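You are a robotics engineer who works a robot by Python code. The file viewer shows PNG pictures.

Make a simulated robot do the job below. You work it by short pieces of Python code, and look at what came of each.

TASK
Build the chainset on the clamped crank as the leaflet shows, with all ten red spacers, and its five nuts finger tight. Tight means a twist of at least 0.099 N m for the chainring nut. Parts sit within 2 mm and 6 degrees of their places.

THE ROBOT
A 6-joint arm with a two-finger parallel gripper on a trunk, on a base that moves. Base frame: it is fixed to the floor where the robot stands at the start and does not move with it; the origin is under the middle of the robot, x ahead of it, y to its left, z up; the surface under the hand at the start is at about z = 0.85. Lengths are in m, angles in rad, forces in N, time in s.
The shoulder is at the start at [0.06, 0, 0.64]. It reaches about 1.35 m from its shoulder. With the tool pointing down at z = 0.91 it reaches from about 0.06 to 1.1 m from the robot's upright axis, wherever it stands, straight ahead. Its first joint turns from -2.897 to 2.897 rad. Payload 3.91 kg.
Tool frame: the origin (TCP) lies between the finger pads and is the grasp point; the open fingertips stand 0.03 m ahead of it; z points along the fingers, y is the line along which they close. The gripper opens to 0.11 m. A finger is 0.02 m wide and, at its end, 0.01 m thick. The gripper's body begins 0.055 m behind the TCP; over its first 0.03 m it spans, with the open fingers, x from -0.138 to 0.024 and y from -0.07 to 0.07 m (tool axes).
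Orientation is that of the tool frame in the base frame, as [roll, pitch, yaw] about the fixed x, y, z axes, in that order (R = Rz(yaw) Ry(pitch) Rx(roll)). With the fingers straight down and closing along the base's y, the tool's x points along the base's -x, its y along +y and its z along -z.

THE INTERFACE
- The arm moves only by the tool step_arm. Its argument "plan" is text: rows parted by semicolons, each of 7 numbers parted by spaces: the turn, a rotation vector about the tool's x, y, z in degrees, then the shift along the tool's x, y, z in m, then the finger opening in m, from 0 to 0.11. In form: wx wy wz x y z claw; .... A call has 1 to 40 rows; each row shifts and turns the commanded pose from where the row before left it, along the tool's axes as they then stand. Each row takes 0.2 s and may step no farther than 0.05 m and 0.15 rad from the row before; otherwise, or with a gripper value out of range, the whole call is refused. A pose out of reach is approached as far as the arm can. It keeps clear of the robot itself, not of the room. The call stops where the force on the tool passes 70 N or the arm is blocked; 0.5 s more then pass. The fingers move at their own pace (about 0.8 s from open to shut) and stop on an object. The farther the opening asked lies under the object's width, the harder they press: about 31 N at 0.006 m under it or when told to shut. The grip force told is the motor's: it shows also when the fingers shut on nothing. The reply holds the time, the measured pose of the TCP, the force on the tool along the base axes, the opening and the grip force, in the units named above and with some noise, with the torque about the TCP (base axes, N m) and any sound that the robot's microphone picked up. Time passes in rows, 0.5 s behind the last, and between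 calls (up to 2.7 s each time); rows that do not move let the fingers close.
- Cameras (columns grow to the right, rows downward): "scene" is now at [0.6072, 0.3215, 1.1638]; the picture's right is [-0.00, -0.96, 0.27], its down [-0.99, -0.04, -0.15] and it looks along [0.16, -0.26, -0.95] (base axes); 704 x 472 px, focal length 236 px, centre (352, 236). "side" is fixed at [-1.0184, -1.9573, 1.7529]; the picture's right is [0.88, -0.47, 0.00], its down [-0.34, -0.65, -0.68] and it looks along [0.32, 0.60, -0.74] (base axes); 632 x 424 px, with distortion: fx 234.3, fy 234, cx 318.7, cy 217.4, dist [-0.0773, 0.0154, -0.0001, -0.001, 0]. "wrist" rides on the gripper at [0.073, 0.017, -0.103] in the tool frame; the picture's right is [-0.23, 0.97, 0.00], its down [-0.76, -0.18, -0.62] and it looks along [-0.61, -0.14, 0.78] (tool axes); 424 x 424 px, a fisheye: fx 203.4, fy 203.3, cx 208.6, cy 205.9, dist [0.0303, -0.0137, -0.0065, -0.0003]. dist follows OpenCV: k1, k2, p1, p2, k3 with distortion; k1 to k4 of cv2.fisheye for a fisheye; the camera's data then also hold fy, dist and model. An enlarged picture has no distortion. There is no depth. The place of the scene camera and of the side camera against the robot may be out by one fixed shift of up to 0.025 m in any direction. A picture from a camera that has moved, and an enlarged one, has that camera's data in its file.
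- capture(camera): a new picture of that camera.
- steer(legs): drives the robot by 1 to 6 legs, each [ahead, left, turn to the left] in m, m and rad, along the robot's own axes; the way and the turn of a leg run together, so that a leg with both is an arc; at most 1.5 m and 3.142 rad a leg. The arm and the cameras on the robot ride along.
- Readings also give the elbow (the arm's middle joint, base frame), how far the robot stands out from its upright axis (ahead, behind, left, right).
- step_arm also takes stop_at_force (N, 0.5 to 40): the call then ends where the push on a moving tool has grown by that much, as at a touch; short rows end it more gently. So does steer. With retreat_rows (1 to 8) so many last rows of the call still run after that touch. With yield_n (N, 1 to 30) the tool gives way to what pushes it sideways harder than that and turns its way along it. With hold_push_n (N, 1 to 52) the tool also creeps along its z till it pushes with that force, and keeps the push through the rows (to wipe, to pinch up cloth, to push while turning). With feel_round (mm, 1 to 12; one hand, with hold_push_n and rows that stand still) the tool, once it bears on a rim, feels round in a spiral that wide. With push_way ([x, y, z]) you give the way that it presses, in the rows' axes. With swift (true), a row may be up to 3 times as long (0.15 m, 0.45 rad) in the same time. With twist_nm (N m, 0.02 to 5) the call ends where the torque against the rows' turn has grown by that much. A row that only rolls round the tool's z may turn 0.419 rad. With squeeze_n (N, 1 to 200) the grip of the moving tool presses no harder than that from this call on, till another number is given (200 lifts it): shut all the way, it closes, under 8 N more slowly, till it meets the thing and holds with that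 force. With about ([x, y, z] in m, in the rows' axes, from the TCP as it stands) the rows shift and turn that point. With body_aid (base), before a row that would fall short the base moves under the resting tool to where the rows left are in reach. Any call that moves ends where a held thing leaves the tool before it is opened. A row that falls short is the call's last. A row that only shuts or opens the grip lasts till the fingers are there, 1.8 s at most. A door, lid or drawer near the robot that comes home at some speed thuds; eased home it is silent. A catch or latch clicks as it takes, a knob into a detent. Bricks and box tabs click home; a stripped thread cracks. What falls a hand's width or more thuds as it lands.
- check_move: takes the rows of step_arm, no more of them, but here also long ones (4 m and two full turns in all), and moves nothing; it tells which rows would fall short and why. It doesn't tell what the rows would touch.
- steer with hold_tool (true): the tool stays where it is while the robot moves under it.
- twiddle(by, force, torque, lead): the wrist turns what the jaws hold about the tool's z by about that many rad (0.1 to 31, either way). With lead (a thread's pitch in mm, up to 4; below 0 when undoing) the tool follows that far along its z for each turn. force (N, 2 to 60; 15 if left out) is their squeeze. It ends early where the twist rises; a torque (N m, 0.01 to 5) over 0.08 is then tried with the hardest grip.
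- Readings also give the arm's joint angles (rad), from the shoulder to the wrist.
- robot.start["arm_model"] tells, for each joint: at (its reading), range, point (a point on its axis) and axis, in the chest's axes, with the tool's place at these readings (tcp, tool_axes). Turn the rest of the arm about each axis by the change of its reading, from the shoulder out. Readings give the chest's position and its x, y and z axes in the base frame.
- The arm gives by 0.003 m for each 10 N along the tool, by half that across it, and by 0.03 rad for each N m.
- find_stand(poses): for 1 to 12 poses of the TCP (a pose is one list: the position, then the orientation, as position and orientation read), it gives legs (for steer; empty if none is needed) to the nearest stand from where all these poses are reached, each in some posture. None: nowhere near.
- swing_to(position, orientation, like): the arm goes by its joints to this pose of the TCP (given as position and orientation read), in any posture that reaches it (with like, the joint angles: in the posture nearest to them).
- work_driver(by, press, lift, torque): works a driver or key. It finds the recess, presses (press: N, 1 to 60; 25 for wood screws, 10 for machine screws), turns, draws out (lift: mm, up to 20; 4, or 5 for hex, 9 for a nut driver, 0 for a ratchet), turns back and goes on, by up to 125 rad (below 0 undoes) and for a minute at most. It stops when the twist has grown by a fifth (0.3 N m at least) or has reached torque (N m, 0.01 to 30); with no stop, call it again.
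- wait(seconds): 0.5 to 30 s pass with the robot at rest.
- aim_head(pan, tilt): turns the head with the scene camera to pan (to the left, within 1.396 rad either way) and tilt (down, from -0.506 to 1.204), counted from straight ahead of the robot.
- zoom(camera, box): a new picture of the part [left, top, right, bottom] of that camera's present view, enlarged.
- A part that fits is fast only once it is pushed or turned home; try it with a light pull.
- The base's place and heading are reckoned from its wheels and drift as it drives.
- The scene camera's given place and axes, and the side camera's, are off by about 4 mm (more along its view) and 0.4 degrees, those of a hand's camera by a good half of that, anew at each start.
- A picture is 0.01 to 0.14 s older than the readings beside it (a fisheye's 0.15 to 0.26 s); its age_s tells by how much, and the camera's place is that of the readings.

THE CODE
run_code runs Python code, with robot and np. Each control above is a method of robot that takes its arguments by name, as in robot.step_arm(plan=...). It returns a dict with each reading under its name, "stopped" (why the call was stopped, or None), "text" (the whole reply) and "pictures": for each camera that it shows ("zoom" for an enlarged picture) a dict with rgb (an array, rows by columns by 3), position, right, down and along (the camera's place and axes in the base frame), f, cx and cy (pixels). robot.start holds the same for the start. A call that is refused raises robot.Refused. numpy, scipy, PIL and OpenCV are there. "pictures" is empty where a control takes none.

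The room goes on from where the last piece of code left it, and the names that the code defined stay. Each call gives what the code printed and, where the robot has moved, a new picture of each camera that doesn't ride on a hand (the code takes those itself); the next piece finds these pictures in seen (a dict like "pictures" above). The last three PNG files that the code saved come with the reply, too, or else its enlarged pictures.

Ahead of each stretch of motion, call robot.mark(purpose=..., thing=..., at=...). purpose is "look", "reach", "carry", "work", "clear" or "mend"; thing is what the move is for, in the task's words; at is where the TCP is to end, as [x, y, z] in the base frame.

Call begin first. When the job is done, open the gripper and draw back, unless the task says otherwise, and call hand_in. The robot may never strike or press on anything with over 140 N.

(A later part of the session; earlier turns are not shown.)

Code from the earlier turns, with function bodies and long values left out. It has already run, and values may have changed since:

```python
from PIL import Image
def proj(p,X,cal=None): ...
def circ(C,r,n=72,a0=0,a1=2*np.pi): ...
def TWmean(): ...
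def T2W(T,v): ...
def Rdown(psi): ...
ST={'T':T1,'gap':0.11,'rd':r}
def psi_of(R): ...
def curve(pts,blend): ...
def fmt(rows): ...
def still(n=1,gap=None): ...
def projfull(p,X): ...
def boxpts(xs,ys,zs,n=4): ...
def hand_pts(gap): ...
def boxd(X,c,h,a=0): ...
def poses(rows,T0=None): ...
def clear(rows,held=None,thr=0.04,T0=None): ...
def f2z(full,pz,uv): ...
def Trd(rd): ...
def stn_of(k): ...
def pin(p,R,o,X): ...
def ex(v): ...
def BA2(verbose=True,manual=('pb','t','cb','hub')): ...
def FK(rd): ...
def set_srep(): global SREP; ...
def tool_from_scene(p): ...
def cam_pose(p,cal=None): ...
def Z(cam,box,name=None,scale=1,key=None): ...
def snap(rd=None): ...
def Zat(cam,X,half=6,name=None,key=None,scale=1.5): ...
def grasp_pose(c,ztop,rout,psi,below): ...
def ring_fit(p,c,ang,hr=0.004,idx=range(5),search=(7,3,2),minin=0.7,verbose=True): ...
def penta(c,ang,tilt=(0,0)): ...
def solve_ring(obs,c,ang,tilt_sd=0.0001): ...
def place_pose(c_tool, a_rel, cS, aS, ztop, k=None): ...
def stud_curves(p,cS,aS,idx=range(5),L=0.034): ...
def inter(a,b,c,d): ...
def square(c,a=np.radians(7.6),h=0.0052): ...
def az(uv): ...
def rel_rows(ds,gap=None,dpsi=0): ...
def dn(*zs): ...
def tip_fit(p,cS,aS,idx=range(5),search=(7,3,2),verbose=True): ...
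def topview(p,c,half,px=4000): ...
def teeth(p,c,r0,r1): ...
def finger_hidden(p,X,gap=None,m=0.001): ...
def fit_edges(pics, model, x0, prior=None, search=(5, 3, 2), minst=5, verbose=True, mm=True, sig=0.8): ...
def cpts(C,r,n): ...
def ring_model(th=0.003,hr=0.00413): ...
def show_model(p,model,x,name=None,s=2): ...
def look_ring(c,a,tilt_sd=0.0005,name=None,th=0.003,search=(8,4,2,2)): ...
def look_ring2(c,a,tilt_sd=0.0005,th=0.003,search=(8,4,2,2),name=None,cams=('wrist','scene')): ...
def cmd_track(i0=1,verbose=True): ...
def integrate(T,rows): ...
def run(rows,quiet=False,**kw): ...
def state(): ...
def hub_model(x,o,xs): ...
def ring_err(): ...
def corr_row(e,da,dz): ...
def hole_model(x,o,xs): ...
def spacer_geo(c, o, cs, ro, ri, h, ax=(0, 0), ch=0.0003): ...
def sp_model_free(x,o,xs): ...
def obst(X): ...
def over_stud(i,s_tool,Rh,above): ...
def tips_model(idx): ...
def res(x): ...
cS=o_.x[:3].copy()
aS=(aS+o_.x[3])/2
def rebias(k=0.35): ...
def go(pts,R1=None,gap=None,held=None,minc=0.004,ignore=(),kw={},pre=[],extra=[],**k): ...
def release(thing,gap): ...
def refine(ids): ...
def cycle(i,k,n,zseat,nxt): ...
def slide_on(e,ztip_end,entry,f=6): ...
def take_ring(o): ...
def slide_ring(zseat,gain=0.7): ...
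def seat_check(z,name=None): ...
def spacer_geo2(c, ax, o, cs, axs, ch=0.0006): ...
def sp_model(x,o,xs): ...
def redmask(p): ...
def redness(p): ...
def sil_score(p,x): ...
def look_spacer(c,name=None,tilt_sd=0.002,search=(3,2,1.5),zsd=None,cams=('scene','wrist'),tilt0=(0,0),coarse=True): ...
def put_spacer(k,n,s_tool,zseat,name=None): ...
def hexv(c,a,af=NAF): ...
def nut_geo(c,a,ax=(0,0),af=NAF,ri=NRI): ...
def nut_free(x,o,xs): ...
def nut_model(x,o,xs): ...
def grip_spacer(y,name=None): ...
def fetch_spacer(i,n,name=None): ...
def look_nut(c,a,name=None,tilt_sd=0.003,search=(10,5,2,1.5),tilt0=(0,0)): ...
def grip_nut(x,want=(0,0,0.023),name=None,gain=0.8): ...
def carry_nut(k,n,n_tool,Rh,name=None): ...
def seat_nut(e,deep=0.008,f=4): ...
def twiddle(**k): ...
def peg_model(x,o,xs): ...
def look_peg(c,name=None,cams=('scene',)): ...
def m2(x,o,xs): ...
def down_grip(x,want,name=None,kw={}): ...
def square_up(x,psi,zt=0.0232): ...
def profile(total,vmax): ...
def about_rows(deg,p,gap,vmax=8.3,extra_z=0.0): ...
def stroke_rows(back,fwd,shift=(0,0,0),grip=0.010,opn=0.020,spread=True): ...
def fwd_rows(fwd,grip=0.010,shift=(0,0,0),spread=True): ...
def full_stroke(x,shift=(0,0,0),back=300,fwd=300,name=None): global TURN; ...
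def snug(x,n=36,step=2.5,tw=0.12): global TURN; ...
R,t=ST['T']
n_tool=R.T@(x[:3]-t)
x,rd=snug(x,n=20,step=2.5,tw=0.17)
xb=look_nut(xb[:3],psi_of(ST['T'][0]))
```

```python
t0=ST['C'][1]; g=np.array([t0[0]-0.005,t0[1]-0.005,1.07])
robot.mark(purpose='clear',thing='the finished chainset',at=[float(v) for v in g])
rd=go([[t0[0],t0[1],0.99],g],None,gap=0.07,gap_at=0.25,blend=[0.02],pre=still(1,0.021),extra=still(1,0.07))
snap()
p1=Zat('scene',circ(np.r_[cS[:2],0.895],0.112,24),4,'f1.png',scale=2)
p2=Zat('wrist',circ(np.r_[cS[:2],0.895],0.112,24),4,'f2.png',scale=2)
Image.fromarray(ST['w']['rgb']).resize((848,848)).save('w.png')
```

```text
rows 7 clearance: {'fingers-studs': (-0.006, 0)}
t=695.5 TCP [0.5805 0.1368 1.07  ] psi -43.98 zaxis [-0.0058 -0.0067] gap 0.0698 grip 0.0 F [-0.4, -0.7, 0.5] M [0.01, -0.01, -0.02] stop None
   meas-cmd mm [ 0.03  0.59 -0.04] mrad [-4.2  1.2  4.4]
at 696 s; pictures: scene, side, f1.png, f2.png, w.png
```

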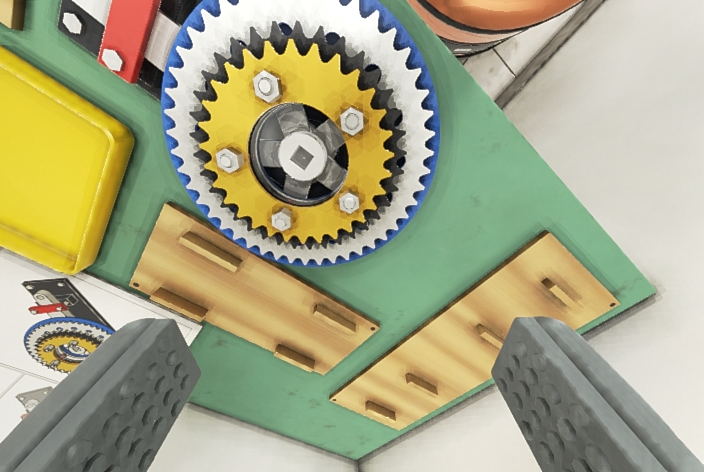

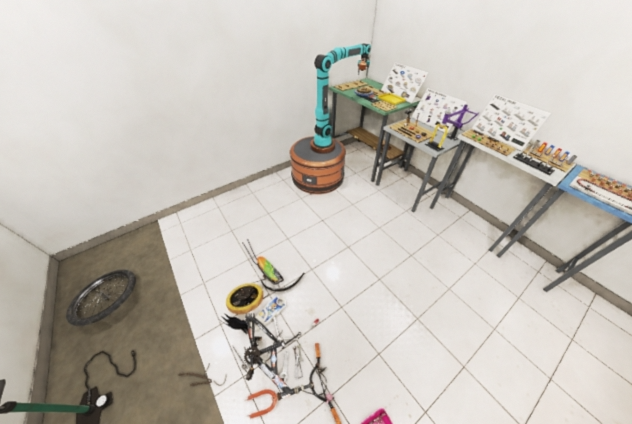

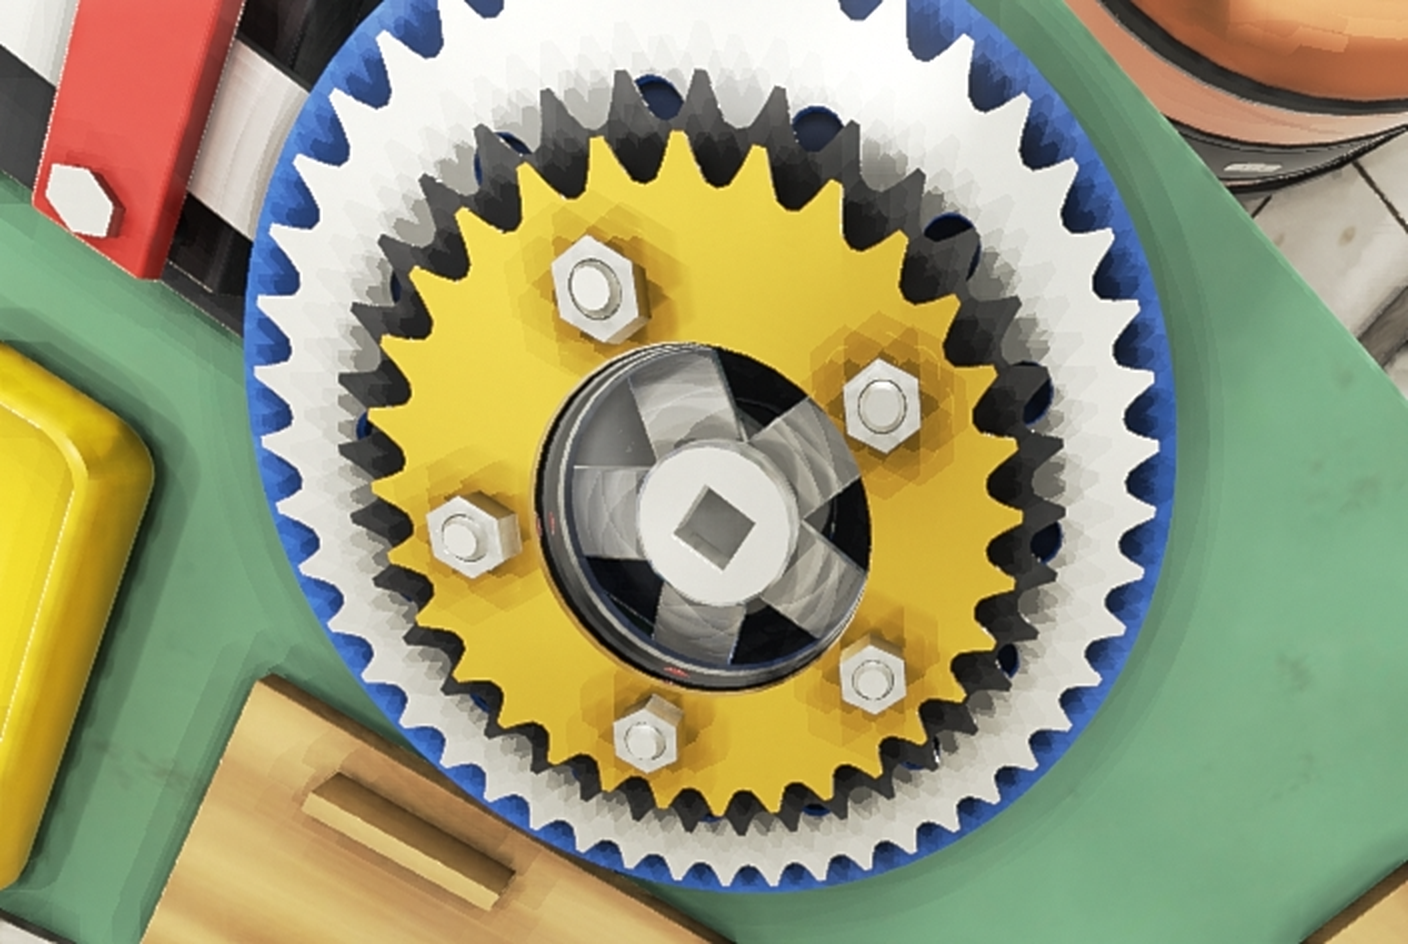

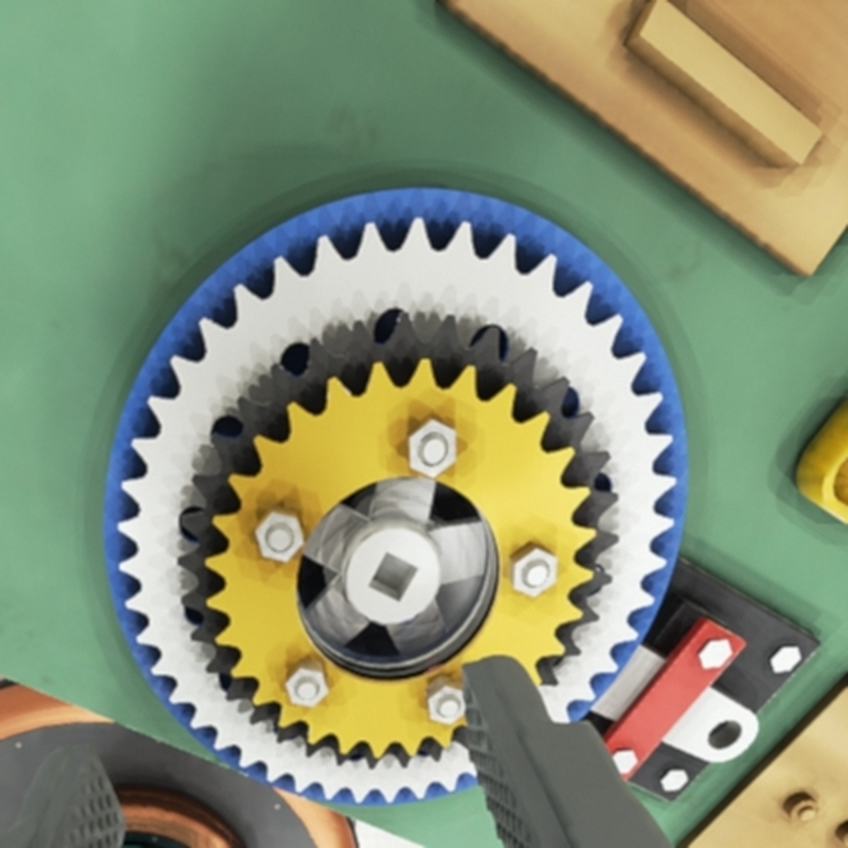

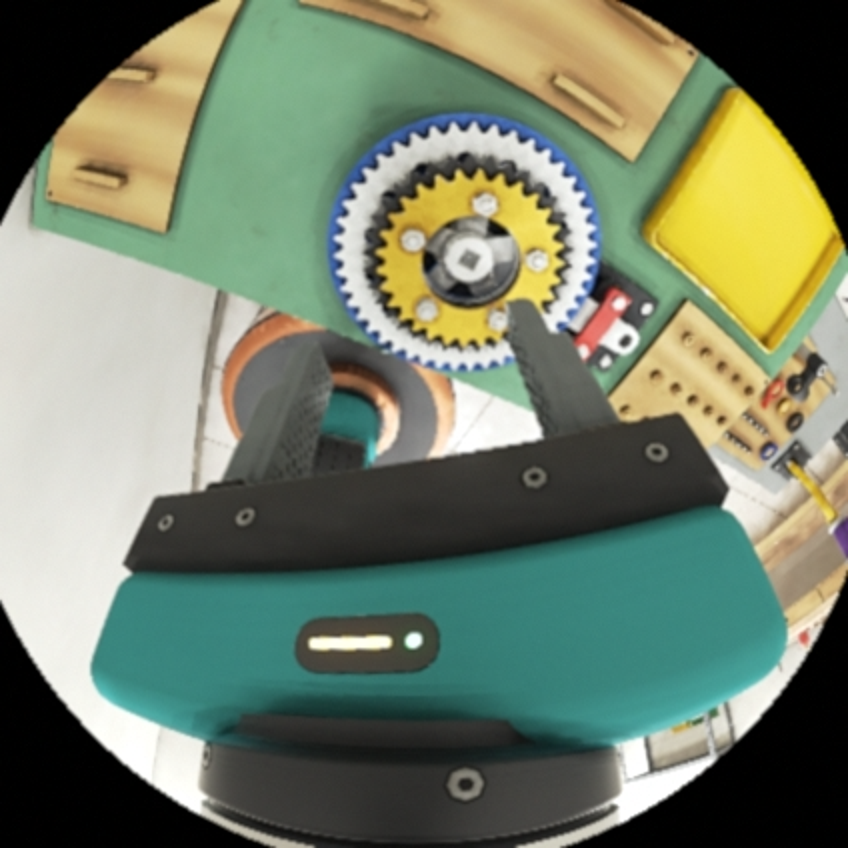

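```python
ims=[]
for k,a in ((3,16.8),(0,10.6),(2,20.8),(4,11.5),(1,19.6)):
    c=np.r_[penta(cS,aS)[k][:2]-[0.0005,0.0003],0.9221]; print('stud',k,'left at',a)
    x=look_nut(c,np.radians(a),'t.png',search=(6,3,2,1.5)); ims.append(np.array(Image.open('t.png').resize((882,354))))
ims.append(np.zeros_like(ims[0]))
Image.fromarray(np.vstack([np.hstack(ims[i:i+2]) for i in (0,2,4)])).save('t.png')
print(ST['rd']['text'])
```

```text
stud 3 left at 16.8
  nut [0.5713 0.0614 0.9218] ang 16.7 tilt [-0.0003 -0.0006] in tool mm [-59.35  45.65 148.7 ] rel 0.6 fit [0.98 0.98]
stud 0 left at 10.6
  nut [0.6309 0.1176 0.9216] ang 10.5 tilt [ 0.0001 -0.0002] in tool mm [ 22.53  49.46 148.17] rel -5.6 fit [0.9  0.99]
stud 2 left at 20.8
  nut [0.5495 0.107  0.9218] ang 20.7 tilt [-0.0003  0.0006] in tool mm [-41.6   -1.69 148.54] rel 4.7 fit [0.89 0.94]
stud 4 left at 11.5
  nut [0.6216 0.0679 0.9215] ang 11.8 tilt [-0.0005 -0.0013] in tool mm [-19.74  77.31 148.68] rel -4.2 fit [0.92 0.8 ]
stud 1 left at 19.6
  nut [0.5862 0.1419 0.9217] ang 19.8 tilt [ 0.0005 -0.0005] in tool mm [  8.99   0.49 148.15] rel 3.8 fit [0.9  0.89]
time: 695.5
position: [0.5807, 0.1368, 1.0704]
orientation: [3.142, 0.011, 0.804]
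ft_force: [-0.4, -0.7, 0.5]
wrist_torque: [0.01, -0.01, -0.02]
finger_gap: 0.0698
grip_force: 0.0
joint angles: [-0.26, -0.096, 0.0, 1.672, -0.005, 1.571, 2.597]
elbow: [0.0494, -0.0043, 1.2356]
joints allow a turn about the tool's z of: [0.349, -5.585]
robot x, y, heading: [-0.0003, 0.003, -0.0]
stands out: [0.671, 0.305, 0.305, 0.305]
chest position: [0.062, 0.0002, 0.6389]
chest axes: [[1.0, 0.0, -0.0025], [0.0, 1.0, -0.0004], [0.0025, 0.0004, 1.0]]
head pan, tilt: [0.002, 0.499]
stops so far: 1, the hardest at 108 N
at 696 s; pictures: t.png
```

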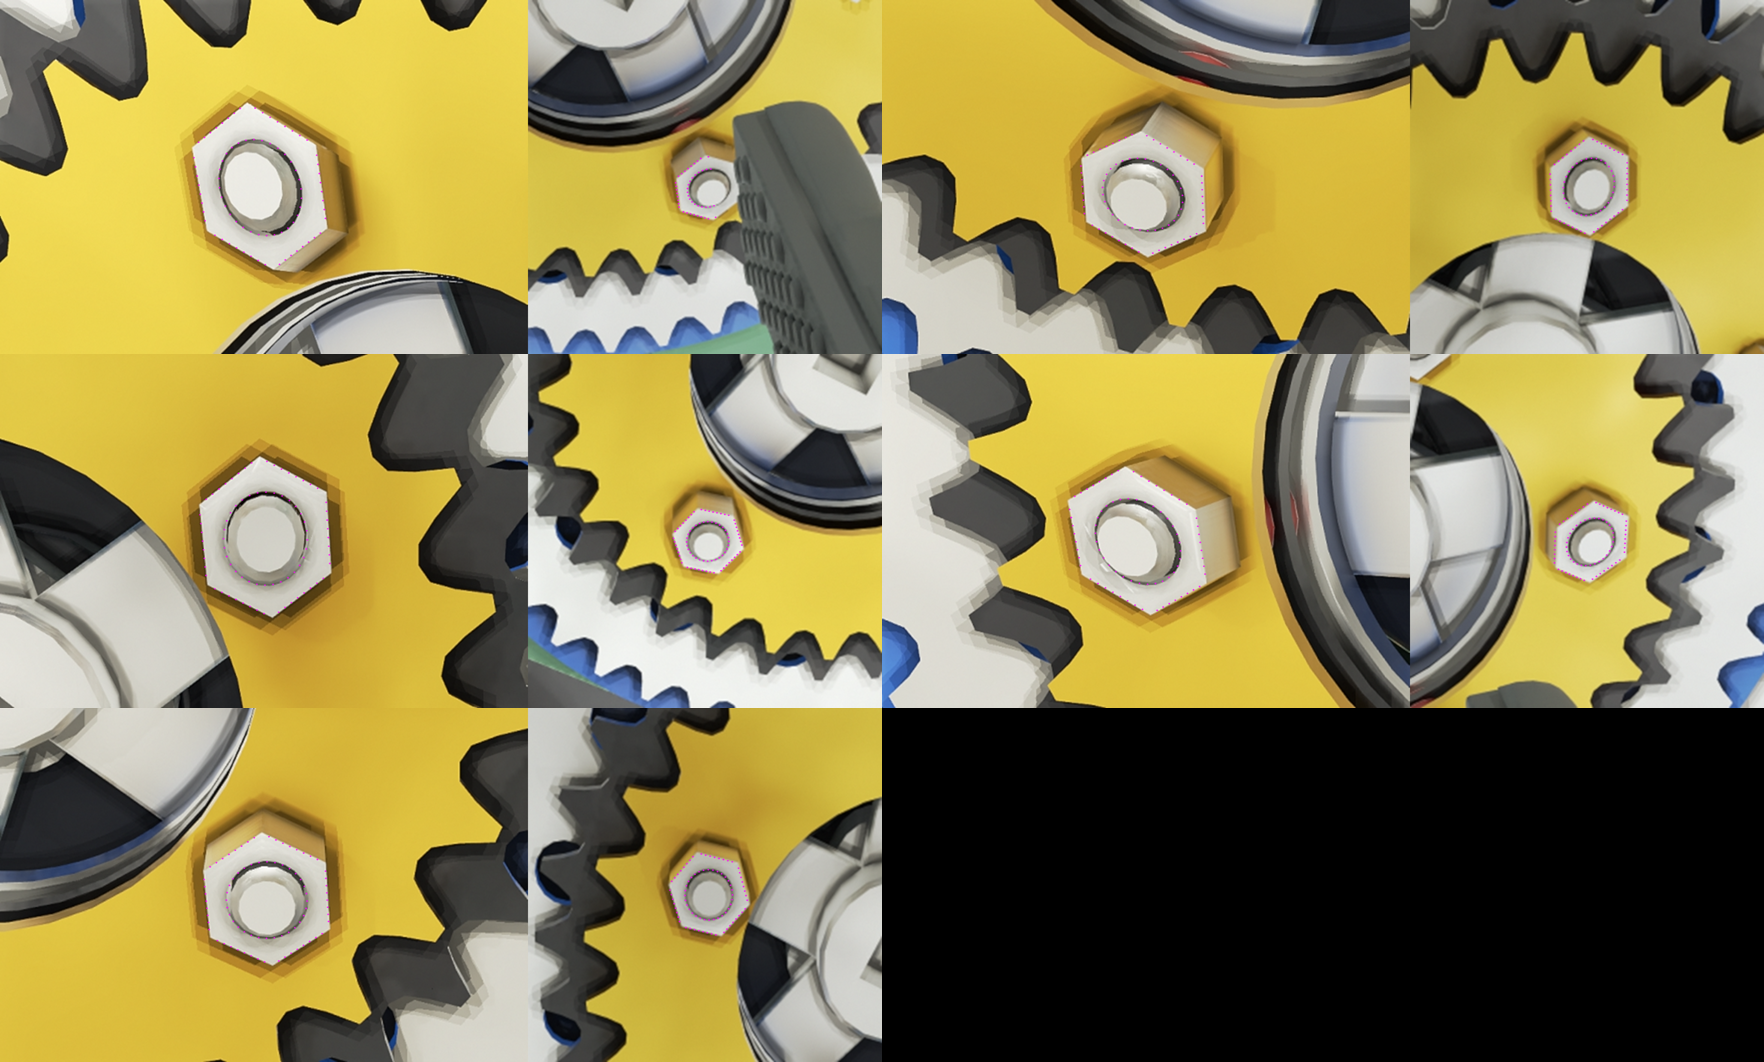

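Request:
hand_in()

```text
Handed in.
```

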